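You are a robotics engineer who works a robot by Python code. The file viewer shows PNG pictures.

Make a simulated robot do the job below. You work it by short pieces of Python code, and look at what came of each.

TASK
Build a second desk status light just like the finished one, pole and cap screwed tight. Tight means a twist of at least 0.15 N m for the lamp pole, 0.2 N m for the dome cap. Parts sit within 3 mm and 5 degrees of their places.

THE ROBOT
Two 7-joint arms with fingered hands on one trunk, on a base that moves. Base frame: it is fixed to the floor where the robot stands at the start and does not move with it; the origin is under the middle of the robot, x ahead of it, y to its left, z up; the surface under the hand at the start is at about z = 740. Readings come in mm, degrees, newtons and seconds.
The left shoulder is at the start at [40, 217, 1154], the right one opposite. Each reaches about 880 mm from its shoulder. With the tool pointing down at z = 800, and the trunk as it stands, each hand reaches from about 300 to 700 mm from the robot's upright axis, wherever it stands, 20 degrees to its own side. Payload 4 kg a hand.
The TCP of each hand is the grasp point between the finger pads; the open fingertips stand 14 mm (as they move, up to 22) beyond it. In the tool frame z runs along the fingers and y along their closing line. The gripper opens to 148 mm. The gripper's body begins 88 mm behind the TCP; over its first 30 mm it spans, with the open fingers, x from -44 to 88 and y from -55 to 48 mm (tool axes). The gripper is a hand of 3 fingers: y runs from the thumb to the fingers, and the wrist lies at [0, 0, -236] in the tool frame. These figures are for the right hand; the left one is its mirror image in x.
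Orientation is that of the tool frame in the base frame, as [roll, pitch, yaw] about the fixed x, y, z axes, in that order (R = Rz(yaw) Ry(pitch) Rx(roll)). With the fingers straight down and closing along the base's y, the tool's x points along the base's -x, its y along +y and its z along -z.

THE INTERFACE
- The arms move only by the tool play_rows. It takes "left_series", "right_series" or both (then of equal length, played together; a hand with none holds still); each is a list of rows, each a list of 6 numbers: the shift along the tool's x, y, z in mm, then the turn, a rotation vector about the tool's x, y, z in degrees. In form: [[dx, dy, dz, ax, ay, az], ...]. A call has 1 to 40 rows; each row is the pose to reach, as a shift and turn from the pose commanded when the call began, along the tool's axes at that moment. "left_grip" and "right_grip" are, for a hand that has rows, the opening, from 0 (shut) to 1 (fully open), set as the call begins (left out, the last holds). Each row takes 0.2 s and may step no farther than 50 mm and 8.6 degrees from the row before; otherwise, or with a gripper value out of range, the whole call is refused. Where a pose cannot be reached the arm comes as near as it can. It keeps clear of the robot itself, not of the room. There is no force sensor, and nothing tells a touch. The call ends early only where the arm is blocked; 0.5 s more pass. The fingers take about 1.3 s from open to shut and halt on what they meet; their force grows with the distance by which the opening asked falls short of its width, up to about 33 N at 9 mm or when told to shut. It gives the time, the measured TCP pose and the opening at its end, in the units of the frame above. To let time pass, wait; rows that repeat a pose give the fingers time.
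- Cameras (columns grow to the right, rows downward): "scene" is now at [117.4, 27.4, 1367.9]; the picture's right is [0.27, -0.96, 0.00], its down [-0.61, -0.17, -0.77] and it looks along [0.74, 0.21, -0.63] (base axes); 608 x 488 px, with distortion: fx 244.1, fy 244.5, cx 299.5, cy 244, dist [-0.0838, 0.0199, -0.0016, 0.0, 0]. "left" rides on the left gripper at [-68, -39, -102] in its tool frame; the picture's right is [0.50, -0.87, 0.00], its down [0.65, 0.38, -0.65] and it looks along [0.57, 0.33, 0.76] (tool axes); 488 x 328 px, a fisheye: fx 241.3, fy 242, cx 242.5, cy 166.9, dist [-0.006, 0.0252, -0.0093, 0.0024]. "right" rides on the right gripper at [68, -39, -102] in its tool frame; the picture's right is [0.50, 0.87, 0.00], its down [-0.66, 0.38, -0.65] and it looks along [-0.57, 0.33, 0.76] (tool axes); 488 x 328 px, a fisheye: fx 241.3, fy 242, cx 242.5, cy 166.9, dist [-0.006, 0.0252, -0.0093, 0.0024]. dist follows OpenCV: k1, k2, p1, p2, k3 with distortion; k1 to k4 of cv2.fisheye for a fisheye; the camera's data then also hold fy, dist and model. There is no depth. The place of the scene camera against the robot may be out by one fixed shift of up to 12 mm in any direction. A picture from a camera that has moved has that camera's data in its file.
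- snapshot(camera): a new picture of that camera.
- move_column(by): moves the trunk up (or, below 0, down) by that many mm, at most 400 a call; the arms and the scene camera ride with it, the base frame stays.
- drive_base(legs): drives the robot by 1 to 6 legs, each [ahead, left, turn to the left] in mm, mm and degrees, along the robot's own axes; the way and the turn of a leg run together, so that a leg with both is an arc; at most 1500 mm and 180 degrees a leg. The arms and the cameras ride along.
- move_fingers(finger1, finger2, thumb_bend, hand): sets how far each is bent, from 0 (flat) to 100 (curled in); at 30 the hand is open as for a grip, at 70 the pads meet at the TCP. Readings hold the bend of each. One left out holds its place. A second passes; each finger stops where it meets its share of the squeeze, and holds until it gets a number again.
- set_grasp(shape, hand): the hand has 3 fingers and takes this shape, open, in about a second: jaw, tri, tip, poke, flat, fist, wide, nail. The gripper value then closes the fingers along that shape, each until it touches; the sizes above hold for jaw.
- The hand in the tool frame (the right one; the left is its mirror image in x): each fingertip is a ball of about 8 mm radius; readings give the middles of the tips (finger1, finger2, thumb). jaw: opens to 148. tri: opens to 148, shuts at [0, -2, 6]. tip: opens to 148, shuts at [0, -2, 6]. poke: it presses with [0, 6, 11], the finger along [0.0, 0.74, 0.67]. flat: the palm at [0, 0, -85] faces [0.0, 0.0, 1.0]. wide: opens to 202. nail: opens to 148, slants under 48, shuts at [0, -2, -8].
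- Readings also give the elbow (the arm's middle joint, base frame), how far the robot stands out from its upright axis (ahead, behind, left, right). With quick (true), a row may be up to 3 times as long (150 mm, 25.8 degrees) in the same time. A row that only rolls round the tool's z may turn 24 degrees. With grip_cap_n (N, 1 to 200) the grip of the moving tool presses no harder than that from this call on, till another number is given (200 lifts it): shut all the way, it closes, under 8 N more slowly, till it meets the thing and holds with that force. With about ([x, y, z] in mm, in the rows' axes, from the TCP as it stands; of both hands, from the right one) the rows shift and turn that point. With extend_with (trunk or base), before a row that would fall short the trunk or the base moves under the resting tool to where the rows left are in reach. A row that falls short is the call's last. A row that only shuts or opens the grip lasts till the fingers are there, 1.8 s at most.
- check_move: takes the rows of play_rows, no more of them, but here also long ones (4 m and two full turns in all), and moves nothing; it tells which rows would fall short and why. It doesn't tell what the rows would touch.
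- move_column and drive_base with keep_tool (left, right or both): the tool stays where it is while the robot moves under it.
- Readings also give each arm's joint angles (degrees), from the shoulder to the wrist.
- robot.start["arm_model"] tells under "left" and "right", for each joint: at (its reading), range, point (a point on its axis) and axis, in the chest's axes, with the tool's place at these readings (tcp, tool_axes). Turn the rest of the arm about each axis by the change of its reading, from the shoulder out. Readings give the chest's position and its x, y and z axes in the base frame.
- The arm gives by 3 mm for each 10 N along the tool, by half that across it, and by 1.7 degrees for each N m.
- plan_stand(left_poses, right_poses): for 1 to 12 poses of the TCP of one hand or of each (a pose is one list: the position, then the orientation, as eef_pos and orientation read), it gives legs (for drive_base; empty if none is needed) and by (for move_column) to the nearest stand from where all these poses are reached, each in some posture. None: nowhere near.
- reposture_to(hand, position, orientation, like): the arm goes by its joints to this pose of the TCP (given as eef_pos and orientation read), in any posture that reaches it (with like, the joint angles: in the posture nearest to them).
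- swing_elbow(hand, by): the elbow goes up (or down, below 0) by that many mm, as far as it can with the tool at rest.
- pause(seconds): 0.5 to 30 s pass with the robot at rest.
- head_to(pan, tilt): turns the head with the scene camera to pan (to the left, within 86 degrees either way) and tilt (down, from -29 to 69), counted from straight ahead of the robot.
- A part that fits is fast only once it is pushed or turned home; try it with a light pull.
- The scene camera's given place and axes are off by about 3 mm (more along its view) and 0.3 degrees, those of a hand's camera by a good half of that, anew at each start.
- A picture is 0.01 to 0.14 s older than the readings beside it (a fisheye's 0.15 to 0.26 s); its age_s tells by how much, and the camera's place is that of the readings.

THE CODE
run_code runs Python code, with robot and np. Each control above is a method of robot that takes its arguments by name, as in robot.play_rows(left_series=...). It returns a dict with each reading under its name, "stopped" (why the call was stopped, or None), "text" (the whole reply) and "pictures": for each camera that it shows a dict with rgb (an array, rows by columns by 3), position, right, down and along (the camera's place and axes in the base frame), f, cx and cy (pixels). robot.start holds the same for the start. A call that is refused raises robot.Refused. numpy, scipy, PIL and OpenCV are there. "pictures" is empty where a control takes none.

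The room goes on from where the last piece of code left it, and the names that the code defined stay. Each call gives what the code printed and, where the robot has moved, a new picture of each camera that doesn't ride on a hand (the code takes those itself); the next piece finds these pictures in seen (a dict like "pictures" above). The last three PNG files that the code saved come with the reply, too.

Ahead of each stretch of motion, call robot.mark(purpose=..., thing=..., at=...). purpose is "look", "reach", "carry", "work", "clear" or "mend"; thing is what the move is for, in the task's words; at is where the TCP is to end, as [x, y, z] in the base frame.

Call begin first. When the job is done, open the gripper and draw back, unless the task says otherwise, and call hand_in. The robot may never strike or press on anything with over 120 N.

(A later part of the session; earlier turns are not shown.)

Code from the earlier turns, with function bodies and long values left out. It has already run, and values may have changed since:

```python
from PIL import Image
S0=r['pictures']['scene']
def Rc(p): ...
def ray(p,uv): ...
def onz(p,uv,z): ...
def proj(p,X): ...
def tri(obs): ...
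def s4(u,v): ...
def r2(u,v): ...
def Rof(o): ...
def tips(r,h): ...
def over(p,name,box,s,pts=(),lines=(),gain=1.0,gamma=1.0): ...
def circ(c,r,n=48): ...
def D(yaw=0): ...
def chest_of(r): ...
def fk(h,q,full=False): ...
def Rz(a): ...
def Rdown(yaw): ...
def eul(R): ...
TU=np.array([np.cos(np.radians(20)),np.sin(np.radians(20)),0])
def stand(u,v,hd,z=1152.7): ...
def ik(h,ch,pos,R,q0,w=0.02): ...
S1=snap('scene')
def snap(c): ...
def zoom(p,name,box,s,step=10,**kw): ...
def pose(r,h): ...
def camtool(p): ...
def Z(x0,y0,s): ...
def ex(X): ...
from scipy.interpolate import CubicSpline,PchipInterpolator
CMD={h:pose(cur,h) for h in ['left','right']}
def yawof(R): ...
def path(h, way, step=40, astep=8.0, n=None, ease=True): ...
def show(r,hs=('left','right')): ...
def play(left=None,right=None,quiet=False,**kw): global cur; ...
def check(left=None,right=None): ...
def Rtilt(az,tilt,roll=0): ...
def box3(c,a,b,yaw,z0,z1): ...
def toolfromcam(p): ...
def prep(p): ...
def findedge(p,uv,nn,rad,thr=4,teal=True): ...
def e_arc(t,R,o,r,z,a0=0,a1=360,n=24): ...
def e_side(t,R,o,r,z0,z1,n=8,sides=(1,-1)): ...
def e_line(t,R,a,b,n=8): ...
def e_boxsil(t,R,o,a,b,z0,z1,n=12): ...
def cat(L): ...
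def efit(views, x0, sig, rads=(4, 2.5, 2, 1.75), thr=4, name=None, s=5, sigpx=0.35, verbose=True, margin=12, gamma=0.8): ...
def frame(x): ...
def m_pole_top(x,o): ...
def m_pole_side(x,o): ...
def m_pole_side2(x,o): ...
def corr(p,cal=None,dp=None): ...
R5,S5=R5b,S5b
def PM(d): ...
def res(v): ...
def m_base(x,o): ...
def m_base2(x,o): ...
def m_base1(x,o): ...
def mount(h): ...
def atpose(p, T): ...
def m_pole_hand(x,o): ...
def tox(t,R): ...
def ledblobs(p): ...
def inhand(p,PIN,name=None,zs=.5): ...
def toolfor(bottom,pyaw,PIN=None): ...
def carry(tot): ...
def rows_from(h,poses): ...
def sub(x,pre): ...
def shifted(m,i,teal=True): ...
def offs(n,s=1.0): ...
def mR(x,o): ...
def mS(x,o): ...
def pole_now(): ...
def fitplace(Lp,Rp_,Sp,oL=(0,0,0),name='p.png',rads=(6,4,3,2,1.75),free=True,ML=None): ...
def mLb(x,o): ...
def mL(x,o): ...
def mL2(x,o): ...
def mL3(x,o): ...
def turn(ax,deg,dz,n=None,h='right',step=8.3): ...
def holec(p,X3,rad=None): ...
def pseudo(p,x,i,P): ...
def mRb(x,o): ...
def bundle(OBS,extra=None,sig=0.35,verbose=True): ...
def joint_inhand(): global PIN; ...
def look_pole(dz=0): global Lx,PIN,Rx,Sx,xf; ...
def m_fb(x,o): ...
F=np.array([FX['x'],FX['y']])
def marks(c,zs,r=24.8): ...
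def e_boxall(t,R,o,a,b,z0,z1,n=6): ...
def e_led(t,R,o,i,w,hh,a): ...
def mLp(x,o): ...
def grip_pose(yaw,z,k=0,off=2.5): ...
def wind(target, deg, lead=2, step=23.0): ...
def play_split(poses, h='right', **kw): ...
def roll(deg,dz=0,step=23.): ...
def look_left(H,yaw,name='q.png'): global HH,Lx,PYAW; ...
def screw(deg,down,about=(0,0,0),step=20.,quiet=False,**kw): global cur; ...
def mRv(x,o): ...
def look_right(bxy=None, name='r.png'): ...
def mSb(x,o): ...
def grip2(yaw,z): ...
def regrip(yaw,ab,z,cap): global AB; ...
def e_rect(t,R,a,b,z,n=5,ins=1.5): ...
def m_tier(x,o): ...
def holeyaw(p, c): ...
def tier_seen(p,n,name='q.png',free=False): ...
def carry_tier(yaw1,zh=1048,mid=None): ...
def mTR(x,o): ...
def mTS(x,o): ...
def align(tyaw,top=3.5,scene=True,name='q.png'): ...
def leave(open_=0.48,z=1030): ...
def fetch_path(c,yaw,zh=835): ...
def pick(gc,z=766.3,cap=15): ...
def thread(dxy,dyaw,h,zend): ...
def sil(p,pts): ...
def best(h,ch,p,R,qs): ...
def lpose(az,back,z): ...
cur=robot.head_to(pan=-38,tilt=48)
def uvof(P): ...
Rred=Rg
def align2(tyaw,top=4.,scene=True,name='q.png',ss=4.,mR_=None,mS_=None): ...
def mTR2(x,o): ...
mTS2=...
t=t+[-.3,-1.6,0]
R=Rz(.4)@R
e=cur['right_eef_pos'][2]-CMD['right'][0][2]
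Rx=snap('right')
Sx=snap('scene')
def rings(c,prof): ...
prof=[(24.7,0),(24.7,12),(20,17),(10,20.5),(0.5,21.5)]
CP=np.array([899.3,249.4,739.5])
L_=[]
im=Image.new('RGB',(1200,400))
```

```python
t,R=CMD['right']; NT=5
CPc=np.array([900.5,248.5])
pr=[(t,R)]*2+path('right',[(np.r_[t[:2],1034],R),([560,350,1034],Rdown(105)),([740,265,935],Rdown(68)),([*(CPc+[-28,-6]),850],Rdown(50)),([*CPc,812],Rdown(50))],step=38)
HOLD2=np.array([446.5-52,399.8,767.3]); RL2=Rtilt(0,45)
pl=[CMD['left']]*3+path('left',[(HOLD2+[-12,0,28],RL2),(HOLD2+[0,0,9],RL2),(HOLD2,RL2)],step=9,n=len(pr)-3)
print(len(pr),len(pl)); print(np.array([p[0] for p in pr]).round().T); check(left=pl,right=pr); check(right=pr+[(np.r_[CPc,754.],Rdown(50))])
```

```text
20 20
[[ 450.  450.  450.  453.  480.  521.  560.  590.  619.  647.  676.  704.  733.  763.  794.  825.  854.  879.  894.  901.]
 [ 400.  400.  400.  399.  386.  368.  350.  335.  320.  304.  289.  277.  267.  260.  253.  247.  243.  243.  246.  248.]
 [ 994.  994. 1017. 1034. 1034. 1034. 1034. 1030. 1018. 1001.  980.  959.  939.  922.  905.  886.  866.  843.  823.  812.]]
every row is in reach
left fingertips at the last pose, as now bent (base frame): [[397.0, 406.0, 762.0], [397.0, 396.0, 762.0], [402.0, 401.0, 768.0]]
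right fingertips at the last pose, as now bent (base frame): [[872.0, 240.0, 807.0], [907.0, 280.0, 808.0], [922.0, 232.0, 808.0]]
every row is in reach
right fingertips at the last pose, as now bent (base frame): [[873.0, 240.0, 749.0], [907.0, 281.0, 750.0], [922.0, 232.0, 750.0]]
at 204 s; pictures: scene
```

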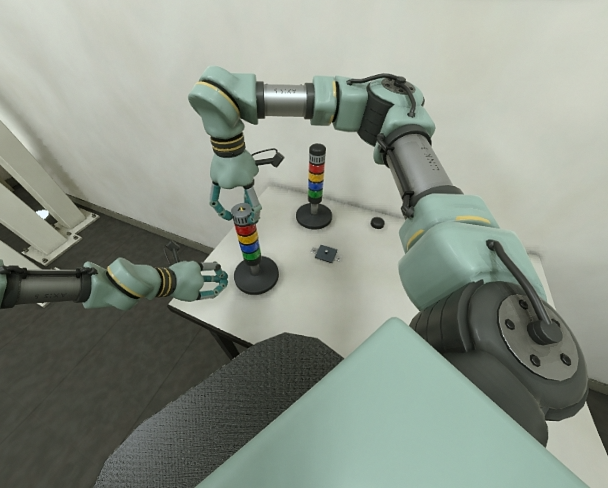

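```python
robot.mark(purpose='reach',thing='dome cap',at=[*map(float,CPc),754])
play(left=pl,right=pr+[pr[-1]]*2,right_grip=0.45); print(cur['stands out'])
Rg=snap('right'); Lx=snap('left'); over(corr(Rg),'a.png',None,2); over(corr(Lx),'b.png',None,2)
def m_cap(x,o):
    t,R=frame(x); return cat([e_arc(t,R,o,x['r'],0,-75,75,20),e_side(t,R,o,x['r'],2,x['h']-2,3),e_arc(t,R,o,x['r'],x['h'],95,265,20)])
def cap_seen(p,name='q.png'):
    x=efit([(p,m_cap)],dict(x=899.3,y=249.4,z=739.8,r=24.4,h=12),dict(x=4,y=4,z=1.5,r=.3,h=1.5),rads=(7,5,3,2,1.75),name=name,s=4,gamma=.6)
    t,R=toolfromcam(p); a=R.T@(np.array([x['x'],x['y'],x['z']])-t); tc,Rc_=CMD['right']
    print('in tool',a,'commanded frame',tc+Rc_@a,'tool-cmd',t-tc); return x,tc+Rc_@a
x,gc=cap_seen(Rg)
```

```text
t 210.0 stopped None chest z 1153.3
  left [393.9 401.1 773.1] err [-0.6  1.3  5.8] rot err [-0.2 -0.1  0.1] yaw 90.3 w 0.1 q [90.3, 0.3, -135.2, 83.3, 5.4, 0.7, -89.2] el [27.4, 366.1, 1134.5]
  right [900.3 247.8 812.7] err [-0.2 -0.7  0.7] rot err [0.14 0.01 0.  ] yaw 50.0 w 66.4 q [80.4, 70.0, -99.8, 47.8, -105.2, 87.7, 71.9] el [731.7, 34.9, 1124.4]
[583.0, 276.0, 282.0, 756.0]
{'x': (898.24, 0.13), 'y': (249.88, 0.56), 'z': (739.54, 1.31), 'r': (24.3, 0.21), 'h': (13.1, 0.69)} n [46] med px 0.14
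in tool [ 0.82  1.99 73.67] commanded frame [898.44 249.15 738.33] tool-cmd [-0.28  0.54  1.21]
at 210 s; pictures: scene, a.png, b.png, q.png
```

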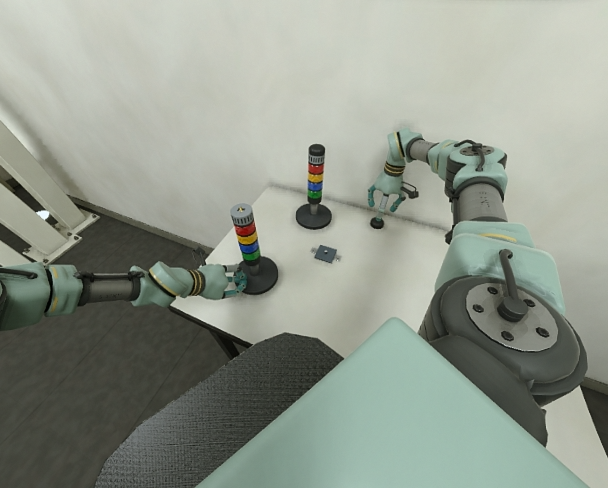

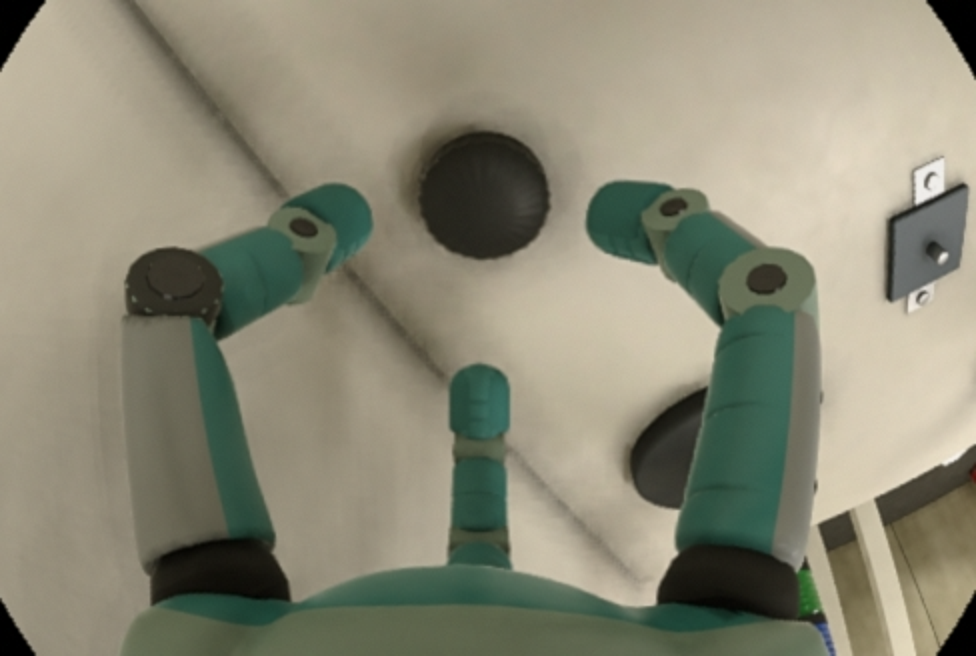

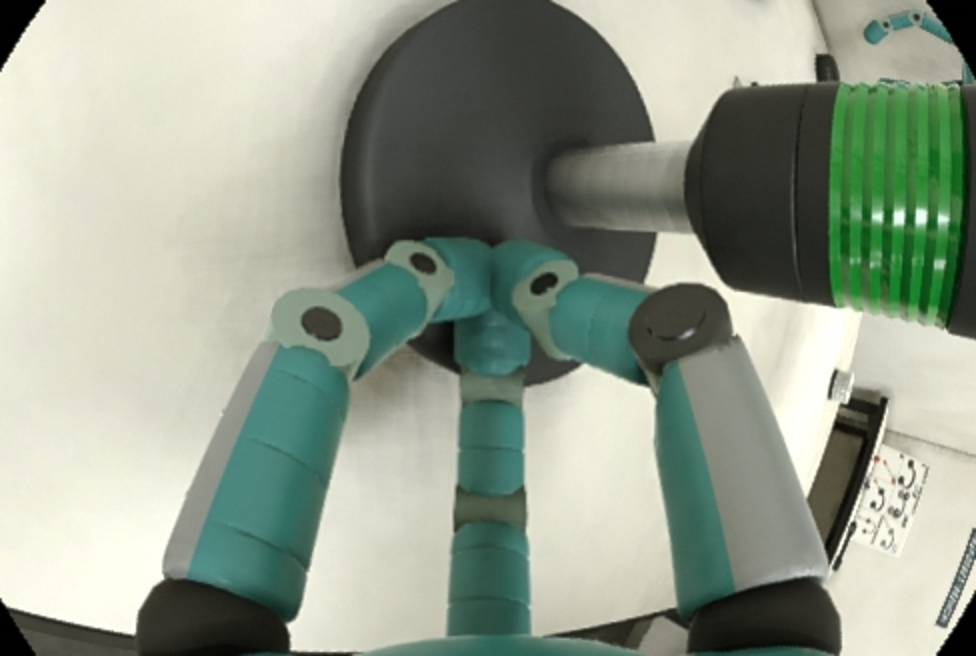

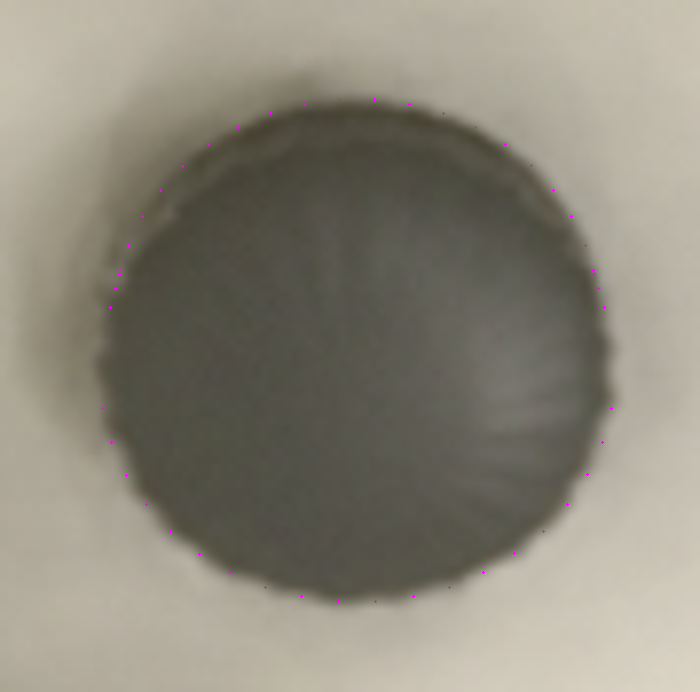

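```python
R=CMD['right'][1]
play(right=path('right',[([gc[0],gc[1],780],R),([gc[0],gc[1],753.9],R)],step=16))
play(right=[CMD['right']],right_grip=0.0,grip_cap_n=15); print(cur['right_fingertips'])
Rx=snap('right'); over(corr(Rx),'a.png',None,2,gamma=.7); x,g2=cap_seen(Rx)
```

```text
t 211.5 stopped None chest z 1153.3
  right [899.6 250.2 754.8] err [1.16 1.05 0.9 ] rot err [ 0.08 -0.06 -0.1 ] yaw 49.9 w 66.4 q [70.6, 65.0, -97.1, 39.4, -98.4, 80.4, 70.1] el [718.4, 55.7, 1088.9]
t 212.9 stopped None chest z 1153.3
  right [899.7 250.2 754.7] err [1.26 1.05 0.8 ] rot err [0.14 0.01 0.  ] yaw 50.0 w 43.1 q [70.6, 65.0, -97.1, 39.4, -98.4, 80.4, 70.1] el [718.4, 55.7, 1088.9]
[[27.3, 14.9, 5.8], [-25.0, 15.5, 6.2], [-0.1, -27.7, 6.1]]
{'x': (895.84, 0.29), 'y': (249.6, 1.49), 'z': (738.47, 2.34), 'r': (23.86, 0.55), 'h': (15.15, 0.84)} n [27] med px 0.19
in tool [ 2.    1.09 18.04] commanded frame [896.32 248.31 735.86] tool-cmd [-0.5   1.26  2.62]
at 213 s; pictures: scene, a.png, q.png
```

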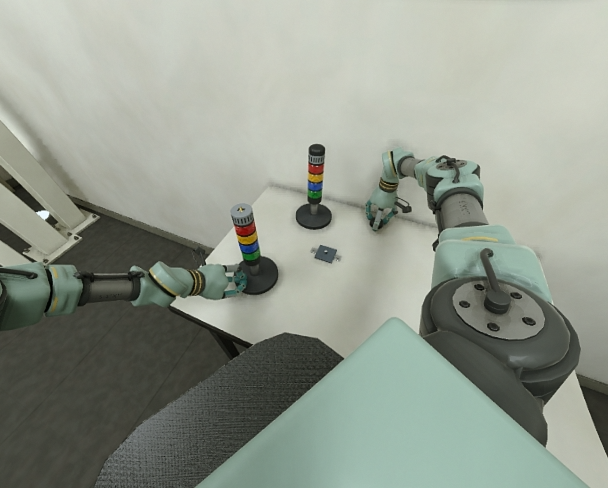

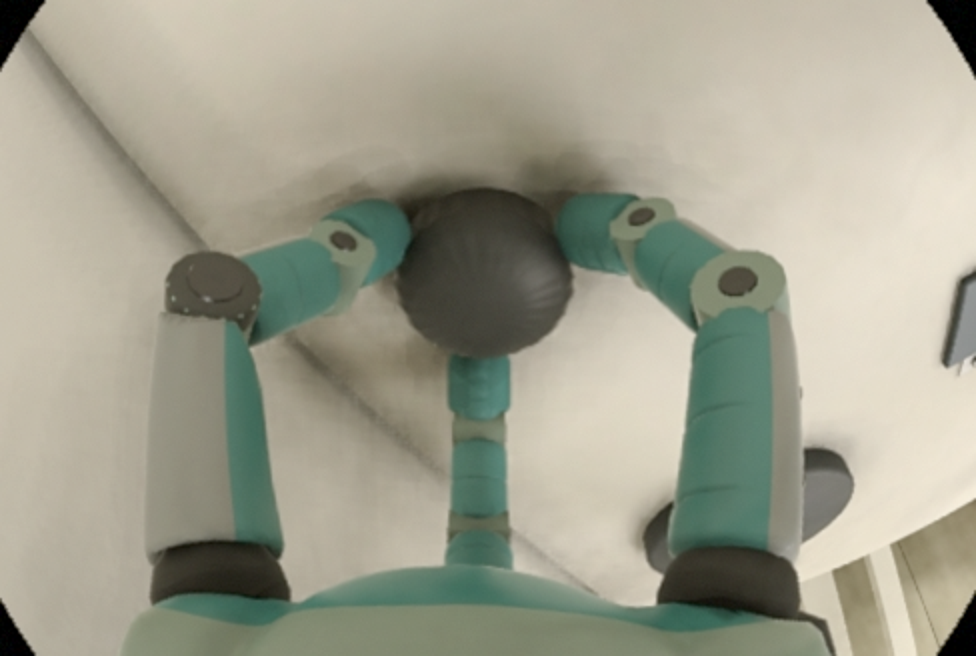

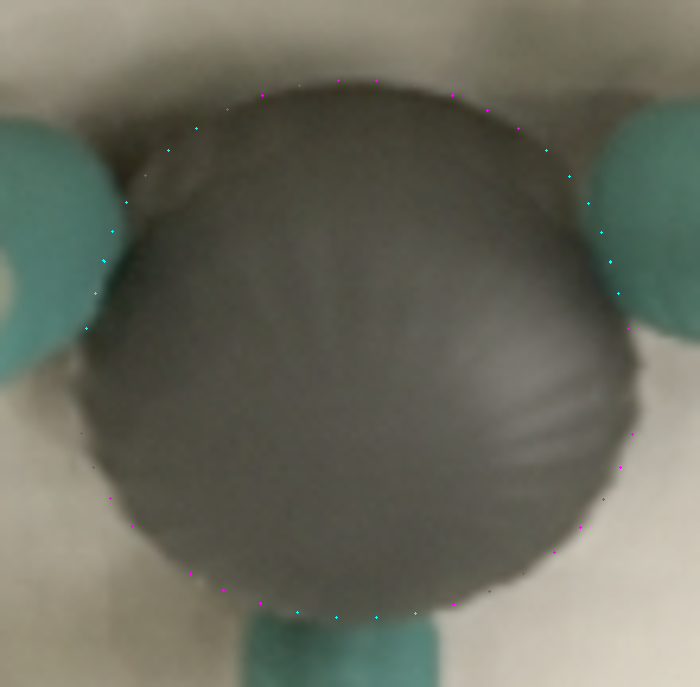

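```python
t,R=CMD['right']; YE=350.
def Rot2(yaw,a): return (Rdown(yaw)@np.r_[a,0])[:2]
AXc=np.array([447.3,399.6]); cin=np.array([.6,1.8]); tgt=AXc-Rot2(YE,cin)
P=np.array([t,t+[-3,-1,40],[830,215,850],[740,205,930],[570,315,1040],[*tgt,1034]]); s=np.r_[0,np.cumsum(np.linalg.norm(np.diff(P,axis=0),axis=1))]
N=27; w=np.ones(N); w[0]=.4;w[1]=.7;w[-1]=.15;w[-2]=.35;w[-3]=.55;w[-4]=.8; ss=np.cumsum(w)/w.sum()*s[-1]; PP=PchipInterpolator(s,P)(np.minimum(ss,s[-1]))
k0=int(np.argmax(PP@TU<862)); wy=np.zeros(N); wy[k0:]=1; wy[k0]=.5; wy[-1]=.3; wy[-2]=.6; yw=50+np.cumsum(wy)/wy.sum()*(YE-50)
pr=[(p,Rdown(y)) for p,y in zip(PP,yw)]; print(k0,np.diff(yw).max(),np.linalg.norm(np.diff(PP,axis=0),axis=1).max()); print(np.c_[PP,yw,PP@TU].round().T); check(right=pr)
```

```text
5 14.705882352941217 30.186671877995447
[[ 898.  897.  891.  873.  850.  829.  809.  789.  770.  750.  730.  711.  692.  673.  654.  635.  615.  595.  575.  554.  533.  511.  489.  471.  459.  451.  448.]
 [ 249.  249.  246.  235.  222.  215.  211.  208.  206.  205.  206.  211.  220.  232.  247.  263.  280.  296.  312.  325.  340.  354.  369.  381.  390.  395.  398.]
 [ 766.  784.  805.  821.  836.  851.  869.  887.  905.  922.  938.  954.  971.  987. 1003. 1017. 1028. 1036. 1040. 1040. 1040. 1039. 1038. 1037. 1035. 1034. 1034.]
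 [  50.   50.   50.   50.   50.   57.   72.   87.  101.  116.  131.  146.  160.  175.  190.  204.  219.  234.  249.  263.  278.  293.  307.  322.  337.  346.  350.]
 [ 929.  928.  921.  901.  875.  852.  833.  813.  794.  775.  757.  740.  725.  712.  699.  686.  674.  661.  647.  632.  617.  602.  586.  573.  565.  559.  557.]]
every row is in reach
right fingertips at the last pose, as now bent (base frame): [[424.0, 418.0, 1028.0], [475.0, 409.0, 1028.0], [443.0, 371.0, 1028.0]]
at 213 s; pictures: scene
```

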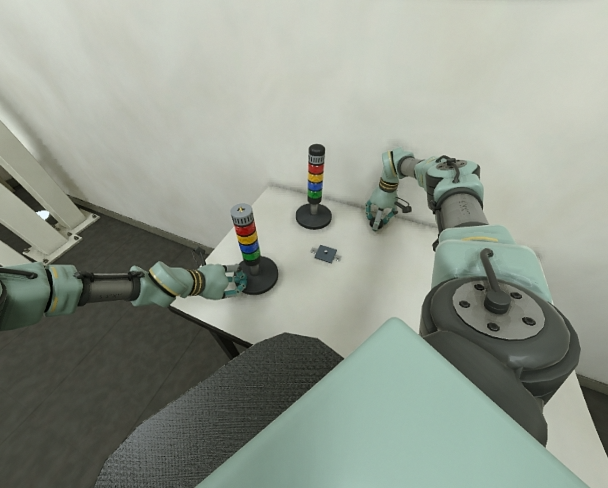

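```python
robot.mark(purpose='carry',thing='dome cap',at=[*map(float,tgt),1020])
tail=[(pr[-1][0]+[0,0,-z],pr[-1][1]) for z in (2,4,5,5)]
try: play(right=pr+tail)
except robot.Refused as e: print('refused',e)
print(cur['right_fingertips'])
Rx=snap('right');Sx=snap('scene'); over(corr(Rx),'a.png',None,2,gamma=.8); zoom(Sx,'b.png',(205,160,290,300),7,gamma=.8)
```

```text
refused row 7 steps farther than a row can; nothing moved
[[27.3, 14.9, 5.8], [-25.0, 15.5, 6.2], [-0.1, -27.7, 6.1]]
at 213 s; pictures: scene, a.png, b.png
```

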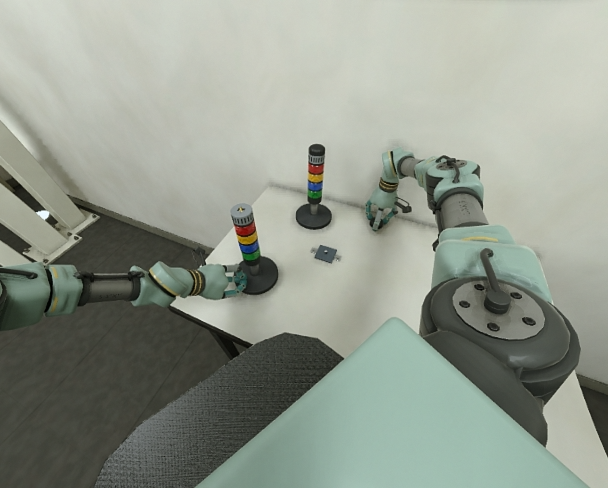

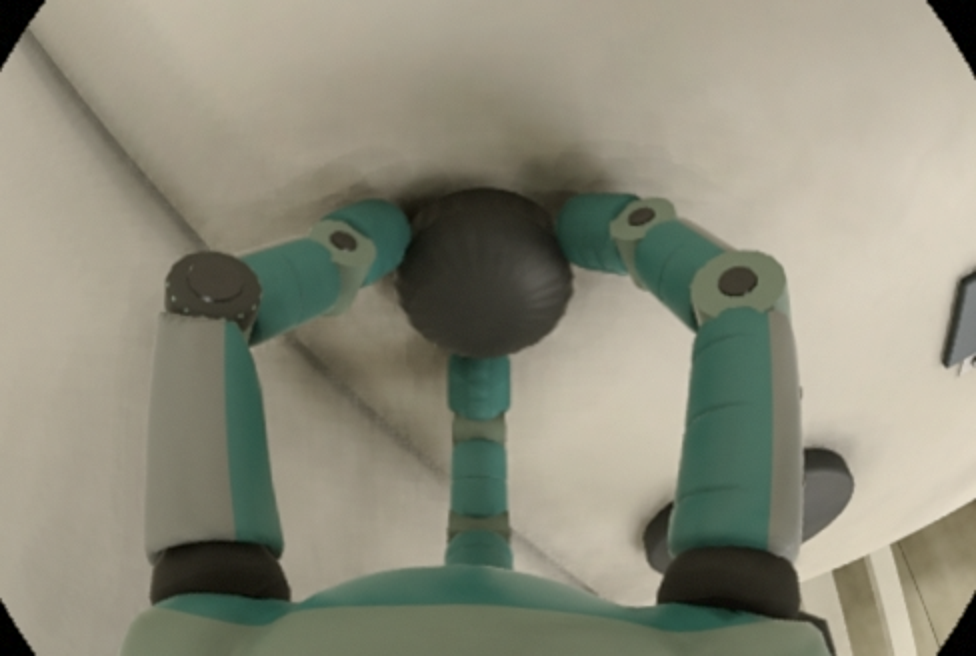

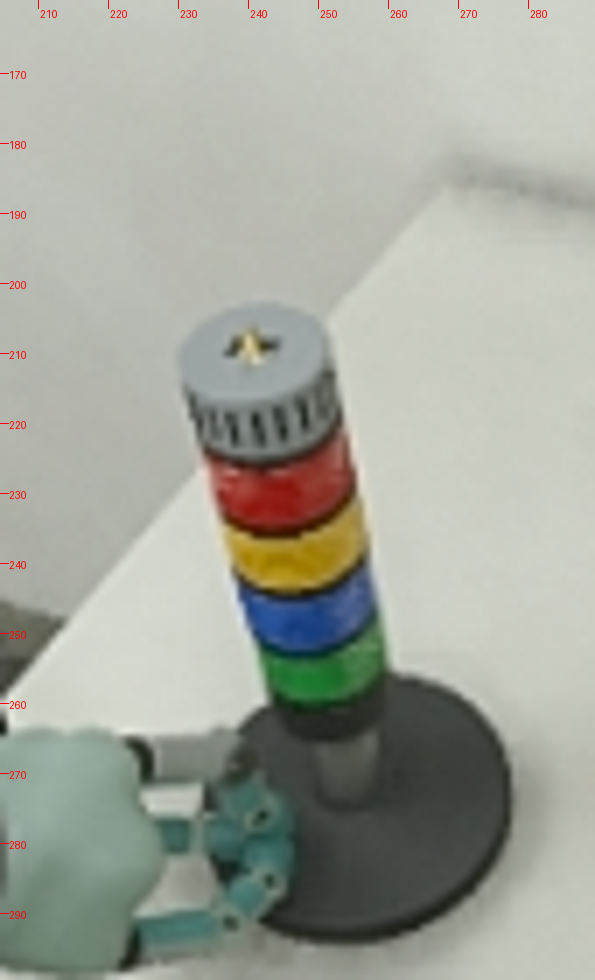

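```python
play(right=pr+tail,quick=True)
print(cur['right_fingertips'])
Rx=snap('right');Sx=snap('scene'); over(corr(Rx),'a.png',None,2,gamma=.8); zoom(Sx,'b.png',(205,160,290,300),7,gamma=.8)
```

```text
t 220.3 stopped None chest z 1150.9
  right [ 447.4  399.1 1029.6] err [-0.18  1.38  0.6 ] rot err [-0.02 -0.1   0.1 ] yaw -9.9 w 43.2 q [112.3, 39.5, -102.7, 97.0, -108.2, 109.2, -158.7] el [628.5, 180.7, 1258.8]
[[26.3, 15.2, 5.5], [-25.2, 15.4, 5.4], [-0.3, -26.3, 4.7]]
at 220 s; pictures: scene, a.png, b.png
```

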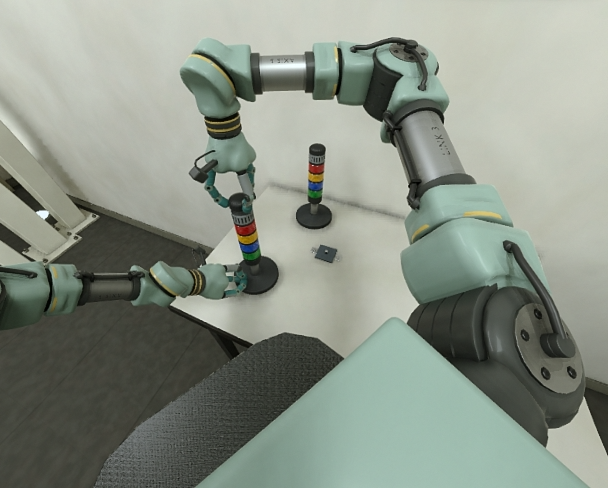

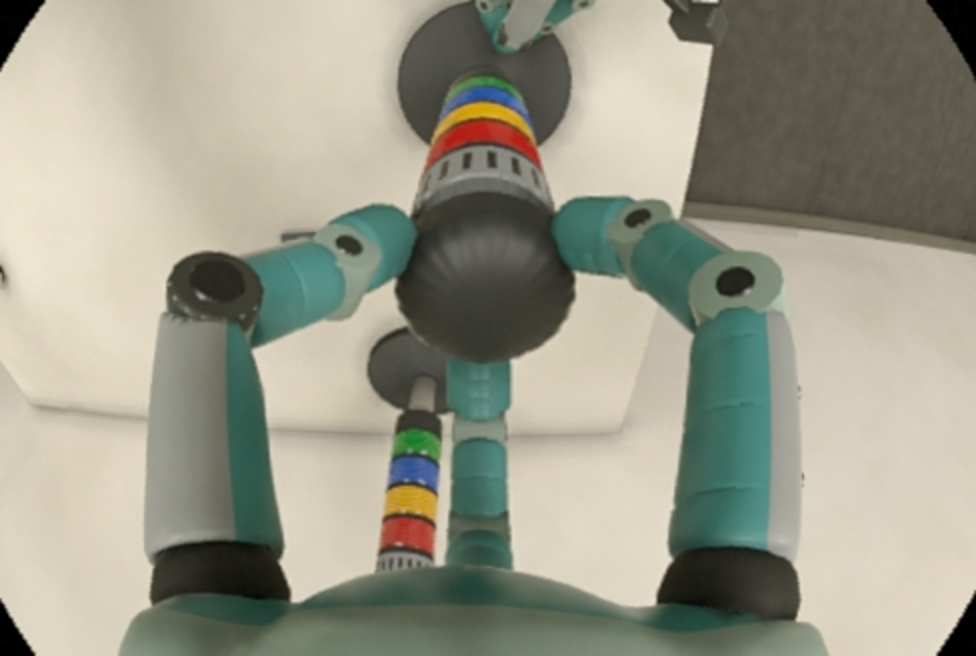

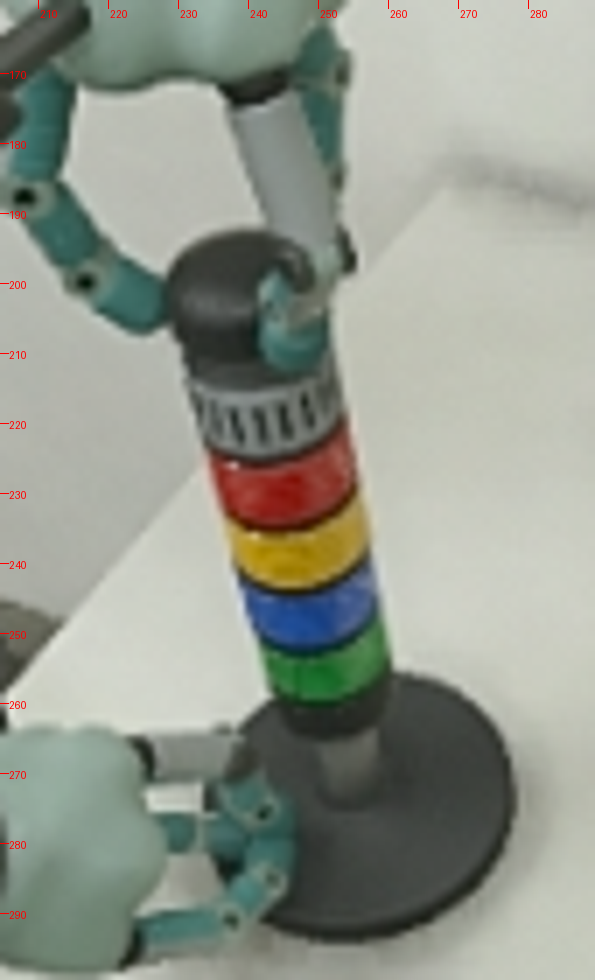

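```python
def mCR(x,o):
    t,R=frame(sub(x,'b')); tp=t+[0,0,100.5]; tt,Rt=frame(sub(x,'t'))
    L=[e_arc(t,R,o,67.2,14,-130,-80,10),e_arc(t,R,o,67.2,14,80,130,10),e_arc(t,R,o,67.2,0,-65,65,16),e_side(tp,R,o,24.7,4,140,14)]
    L+=[e_arc(tp,R,o,24.6,z,-45,45,8) for z in (96,128)]+[e_arc(tp,R,o,24.5,160,-40,40,10)]*x.get('gap',1).__int__()
    L+=[e_arc(tt,Rt,o,x['r'],0,-45,45,14),e_arc(tt,Rt,o,x['r'],x['h'],75,150,12),e_arc(tt,Rt,o,x['r'],x['h'],210,285,12)]
    return cat(L)
def mCS(x,o):
    t,R=frame(sub(x,'b')); tp=t+[0,0,100.5]; tt,Rt=frame(sub(x,'t'))
    return cat([e_arc(t,R,o,67.2,0,-30,75,16),e_arc(t,R,o,67.2,14,95,140,10),e_side(tp,R,o,24.7,4,150,15),e_side(tt,Rt,o,x['r'],1,7,3),e_arc(tt,Rt,o,x['r'],x['h'],225,262,5),e_arc(tp,R,o,24.5,160,-70,0,6)])
def capfit(zin=16.,name='q.png',gap=1,scene=True):
    t,R=toolfromcam(Rx); o0,os_=offs(2,[.8,1.2]); c=t+R@[-.2,3,zin]
    x0={**dict(bx=446.7,by=399.8,bz=740.1,tx=c[0],ty=c[1],tz=c[2],trx=0,r=24.35,h=13.3,gap=gap),'try':0,**o0}
    sg={**dict(bx=3,by=3,bz=.4,tx=1.5,ty=1.5,tz=1.,trx=.6,r=.2,h=.7),'try':.6,**os_}
    x=efit([(Rx,shifted(mCR,0))]+([(Sx,shifted(mCS,1))] if scene else []),x0,sg,rads=(3.5,2.5,1.75,1.75),name=name,s=3,thr=2.5)
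    tt,Rt=frame(sub(x,'t')); o=np.array([x['o0x'],x['o0y'],x['o0z']]); d=np.array([x['bx'],x['by']])-tt[:2]
    print('axis minus cap',d,'gap over grey',round(tt[2]-(x['bz']+260.5),2),'cap in tool',R.T@(tt-t-o),'axis in tool',R.T@(np.array([x['bx'],x['by'],tt[2]])-t-o),'tool-cmd',t+o-CMD['right'][0]); return d,x
d1,x1=capfit(scene=False,name=None); d,x=capfit(); zoom(Rx,'a.png',(190,50,295,190),7,gamma=.7)
```

```text
{'bx': (448.1, 0.83), 'by': (399.99, 0.73), 'bz': (740.35, 0.52), 'tx': (447.23, 1.06), 'ty': (400.71, 0.75), 'tz': (1012.1, 1.5), 'trx': (1.3, 0.9), 'r': (24.3, 0.2), 'h': (12.9, 0.65), 'try': (-0.08, 0.56), 'o0x': (0.23, 0.81), 'o0y': (0.17, 0.72), 'o0z': (-3.0, 0.74), 'o1x': (0.0, 1.2), 'o1y': (0.0, 1.2), 'o1z': (0.0, 1.2)} n [116] med px 0.25
axis minus cap [ 0.88 -0.72] gap over grey 11.25 cap in tool [ 1.81  1.8  15.29] axis in tool [ 0.83  1.24 15.3 ] tool-cmd [ 1.08  0.92 -1.6 ]
{'bx': (447.86, 0.7), 'by': (399.69, 0.69), 'bz': (743.12, 0.82), 'tx': (447.19, 0.81), 'ty': (400.51, 0.7), 'tz': (1014.37, 0.78), 'trx': (1.37, 0.84), 'r': (24.32, 0.17), 'h': (13.12, 0.49), 'try': (-0.07, 0.56), 'o0x': (0.01, 0.68), 'o0y': (-0.13, 0.69), 'o0z': (-0.3, 0.71), 'o1x': (0.58, 0.75), 'o1y': (1.07, 0.89), 'o1z': (-0.38, 0.89)} n [116, 61] med px 0.23
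axis minus cap [ 0.66 -0.82] gap over grey 10.75 cap in tool [ 1.64  1.92 15.72] axis in tool [ 0.85  1.23 15.73] tool-cmd [0.85 0.62 1.1 ]
at 220 s; pictures: q.png, a.png
```

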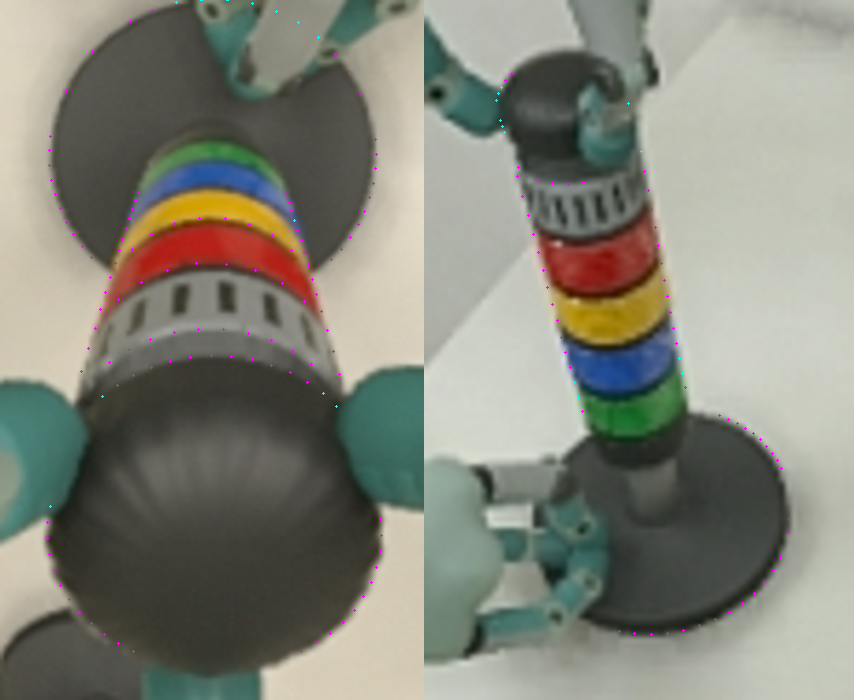

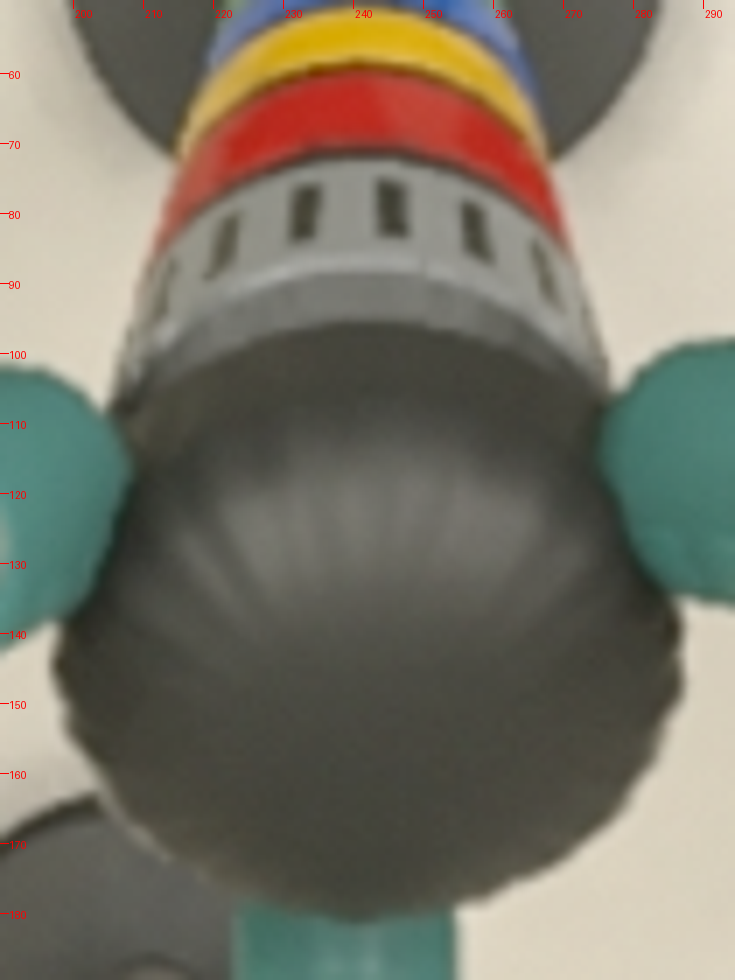

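```python
def mCR(x,o):
    t,R=frame(sub(x,'b')); tp=t+[0,0,100.5]; tt,Rt=frame(sub(x,'t'))
    L=[e_arc(t,R,o,67.2,14,-130,-80,10),e_arc(t,R,o,67.2,14,80,130,10),e_arc(t,R,o,67.2,0,-65,65,16),e_side(tp,R,o,24.7,4,140,14)]
    L+=[e_arc(tp,R,o,24.6,z+x['band'],-45,45,8) for z in (128,)]
    L+=[e_arc(tt,Rt,o,x['r'],0,-45,45,14),e_arc(tt,Rt,o,x['r'],x['h'],75,150,12),e_arc(tt,Rt,o,x['r'],x['h'],210,285,12)]
    return cat(L)
def mCS(x,o):
    t,R=frame(sub(x,'b')); tp=t+[0,0,100.5]; tt,Rt=frame(sub(x,'t'))
    return cat([e_arc(t,R,o,67.2,0,-30,75,16),e_arc(t,R,o,67.2,14,95,140,10),e_side(tp,R,o,24.7,4,150,15),e_side(tt,Rt,o,x['r'],1,7,3),e_arc(tt,Rt,o,x['r'],x['h'],225,262,5)])
def capfit(zin=16.,name='q.png',scene=True):
    t,R=toolfromcam(Rx); o0,os_=offs(2,[.8,1.2]); c=t+R@[.8,2.3,zin]
    x0={**dict(bx=447,by=399.8,bz=740.1,tx=c[0],ty=c[1],tz=c[2],trx=0,r=24.35,h=13.1,band=5.),'try':0,**o0}
    sg={**dict(bx=3,by=3,bz=.4,tx=1.5,ty=1.5,tz=1.,trx=.6,r=.2,h=.7,band=1.),'try':.6,**os_}
    x=efit([(Rx,shifted(mCR,0))]+([(Sx,shifted(mCS,1))] if scene else []),x0,sg,rads=(3.5,2.5,1.75,1.75),name=name,s=3,thr=2.5)
    tt,Rt=frame(sub(x,'t')); o=np.array([x['o0x'],x['o0y'],x['o0z']]); d=np.array([x['bx'],x['by']])-tt[:2]
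    print('axis minus cap',d,'gap over grey',round(tt[2]-(x['bz']+260.5),2),'cap in tool',R.T@(tt-t-o),'axis in tool',R.T@(np.array([x['bx'],x['by'],tt[2]])-t-o),'tool-cmd',t+o-CMD['right'][0]); return d,x
d,x=capfit()
```

```text
{'bx': (447.95, 0.67), 'by': (399.89, 0.63), 'bz': (740.25, 0.41), 'tx': (447.26, 0.76), 'ty': (400.68, 0.64), 'tz': (1014.24, 0.75), 'trx': (1.37, 0.86), 'r': (24.29, 0.17), 'h': (12.94, 0.5), 'band': (7.3, 0.76), 'try': (-0.1, 0.56), 'o0x': (0.25, 0.66), 'o0y': (0.13, 0.62), 'o0z': (-0.82, 0.62), 'o1x': (-0.23, 0.71), 'o1y': (-0.18, 0.75), 'o1z': (0.19, 0.88)} n [100, 55] med px 0.16
axis minus cap [ 0.69 -0.8 ] gap over grey 13.48 cap in tool [ 1.81  1.81 15.33] axis in tool [ 0.99  1.15 15.33] tool-cmd [1.1  0.88 0.57]
at 220 s; pictures: q.png
```

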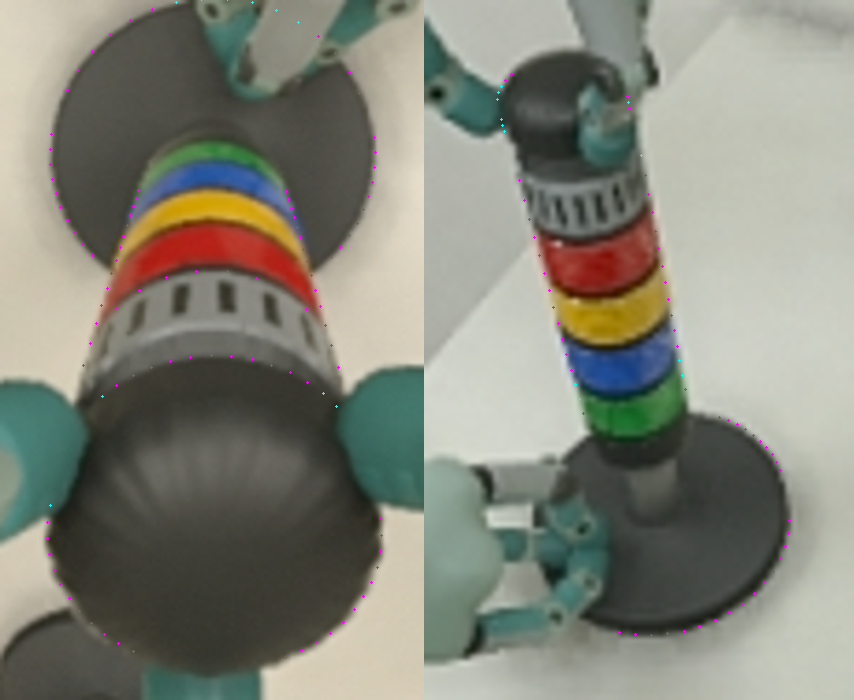

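```python
t,R=CMD['right']; t=t+[.7,-.8,0]
play(right=[(t+[0,0,-z],R) for z in (2,5,8,10,11)]); print(cur['right_fingertips'])
Rx=snap('right');Sx=snap('scene'); d,x=capfit(zin=15.3); zoom(Rx,'a.png',(190,50,295,190),7,gamma=.7)
```

```text
t 221.4 stopped None chest z 1150.9
  right [ 448.8  397.8 1018.9] err [0.52 0.88 0.9 ] rot err [-0.02 -0.1   0.1 ] yaw -9.9 w 43.6 q [111.1, 39.9, -102.7, 98.0, -108.7, 108.0, -157.6] el [627.6, 184.4, 1254.6]
[[26.7, 14.7, 6.2], [-25.2, 15.4, 5.4], [-0.3, -26.3, 4.7]]
{'bx': (444.16, 0.99), 'by': (399.99, 0.68), 'bz': (739.46, 1.14), 'tx': (444.88, 1.01), 'ty': (400.37, 0.69), 'tz': (1004.77, 0.97), 'trx': (2.35, 0.86), 'r': (24.4, 0.18), 'h': (12.78, 0.54), 'band': (12.68, 0.92), 'try': (0.04, 0.54), 'o0x': (0.66, 0.98), 'o0y': (0.27, 0.68), 'o0z': (0.73, 1.01), 'o1x': (-4.49, 1.07), 'o1y': (-0.78, 0.91), 'o1z': (0.88, 1.14)} n [93, 55] med px 0.17
axis minus cap [-0.72 -0.38] gap over grey 4.81 cap in tool [ 1.72  1.92 15.39] axis in tool [ 2.37  1.42 15.39] tool-cmd [-2.04  1.26  2.16]
at 221 s; pictures: scene, q.png, a.png
```

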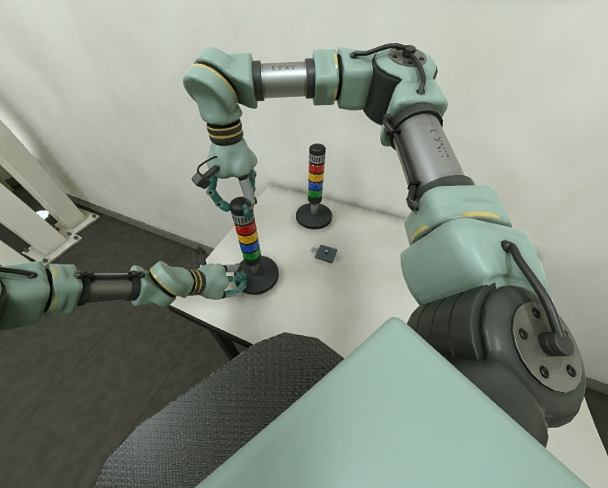

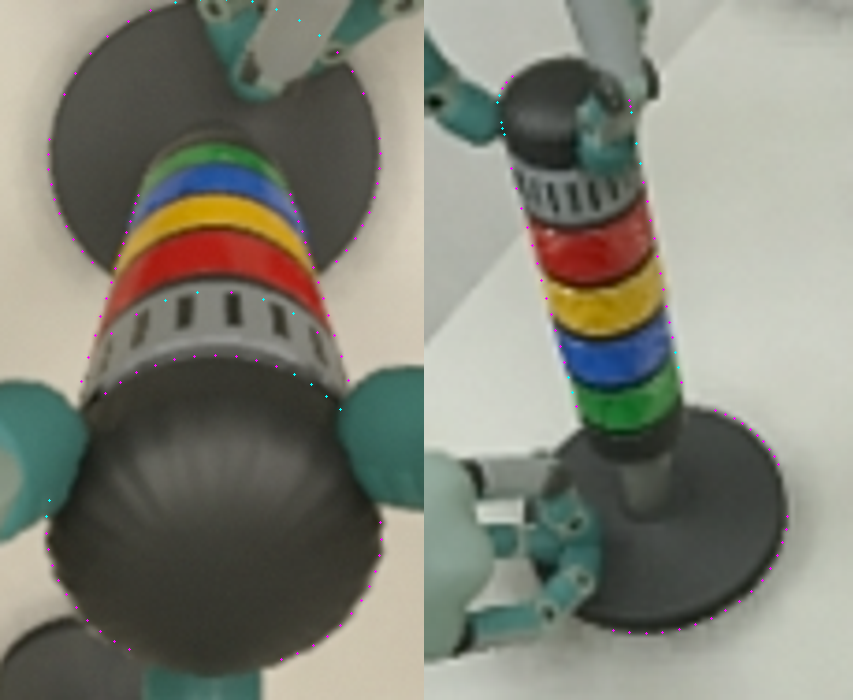

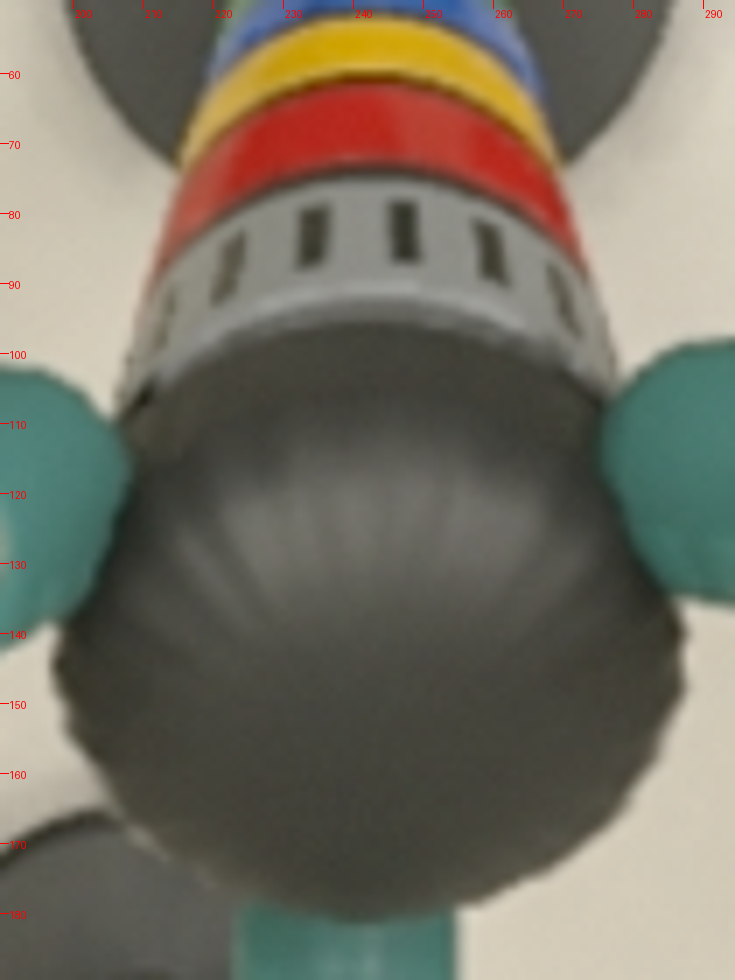

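```python
robot.mark(purpose='work',thing='dome cap',at=[448,397,1015])
ab=np.array([1.2,2.1,0])
CV=[(Rx,CMD['right'],Sx)]
def look_cap():
    global Rx,Sx
    Rx=snap('right');Sx=snap('scene'); CV.append((Rx,CMD['right'],Sx))
    im=Image.new('RGB',(1330,840)); im.paste(zoom(Rx,None,(190,40,295,190),5.6,gamma=.7),(0,0)); im.paste(zoom(Sx,None,(215,185,270,245),13,gamma=.8),(600,0)); im.save('a.png')
    print('yaw by camera minus cmd',round((yawof(toolfromcam(Rx)[1])-yawof(CMD['right'][1])+180)%360-180,2))
t,R=CMD['right']; play(right=[(t-[0,0,1.2],R)],quiet=True)
screw(160,0.6,about=ab,step=14); look_cap()
```

```text
t 225.0 stopped None chest z 1149.8
  right [ 446.7  401.5 1018. ] err [0.79 0.44 1.8 ] rot err [ 0.23 -0.16 -0.2 ] yaw -170.2 w 43.6 q [100.1, 39.9, -86.0, 97.2, -124.1, 123.3, -3.6] el [632.7, 195.8, 1204.4]
[[26.0, 16.4, 5.2], [-26.3, 15.2, 5.5], [-0.3, -26.3, 4.7]]
yaw by camera minus cmd -0.23
at 225 s; pictures: scene, a.png
```

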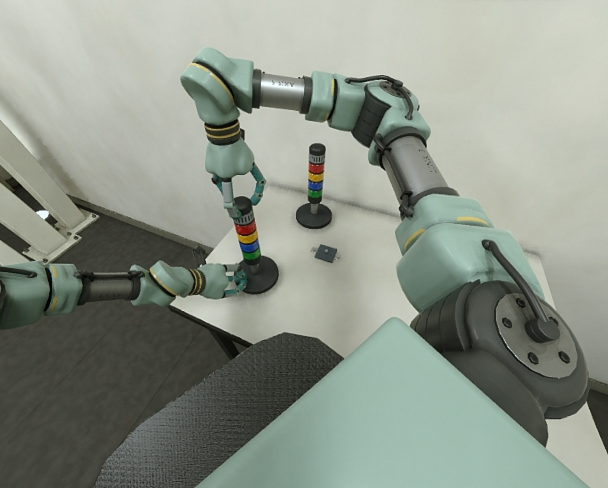

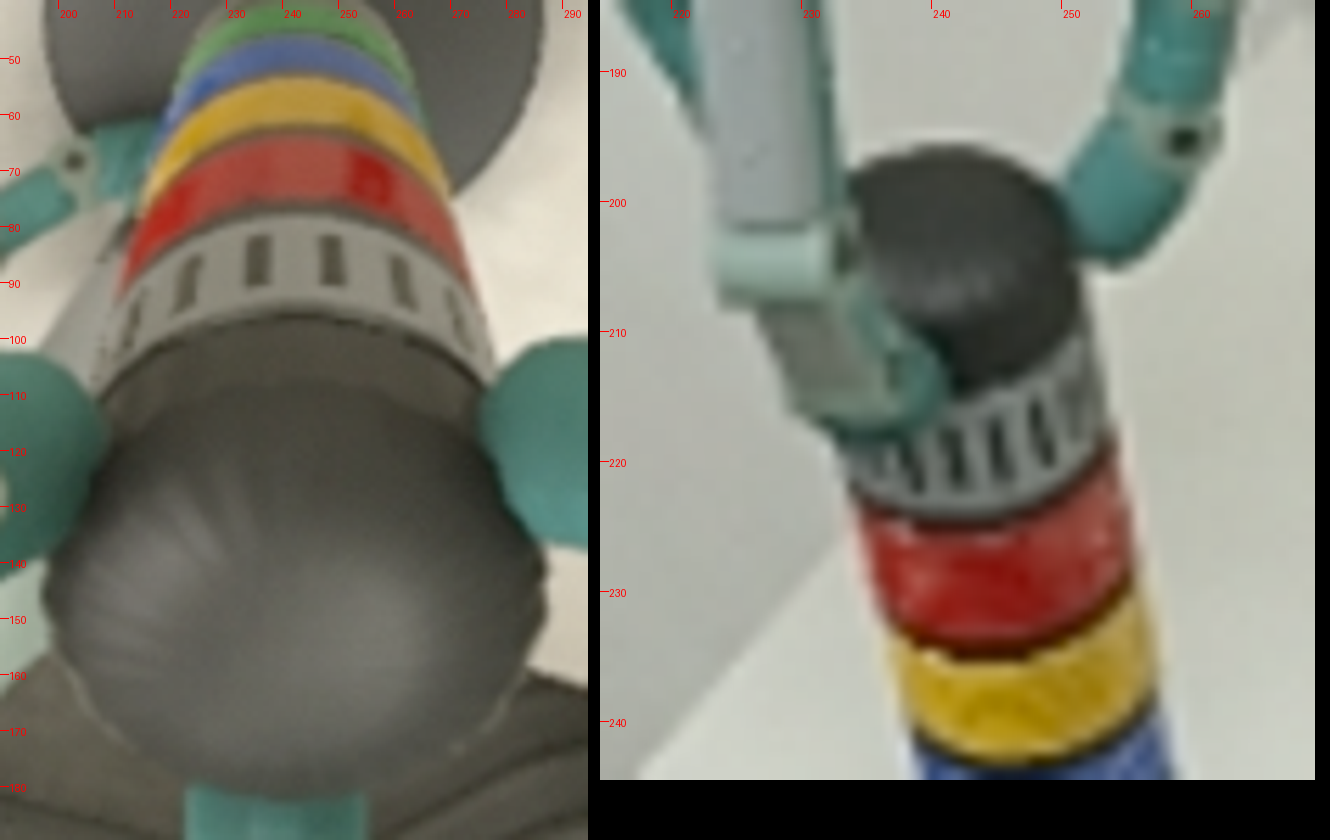

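```python
screw(160,0.4,about=np.array([1.0,2.4,0]),step=14); look_cap()
```

```text
t 228.1 stopped None chest z 1149.0
  right [ 449.6  398.3 1018.2] err [0.22 1.01 2.4 ] rot err [ 0.41 -0.11  0.2 ] yaw 30.2 w 43.3 q [91.5, 39.5, -72.3, 98.1, -139.2, 138.2, 147.4] el [629.0, 203.1, 1166.7]
[[26.6, 16.5, 5.0], [-25.0, 15.7, 5.0], [0.1, -26.8, 4.5]]
yaw by camera minus cmd 0.13
at 228 s; pictures: scene, a.png
```

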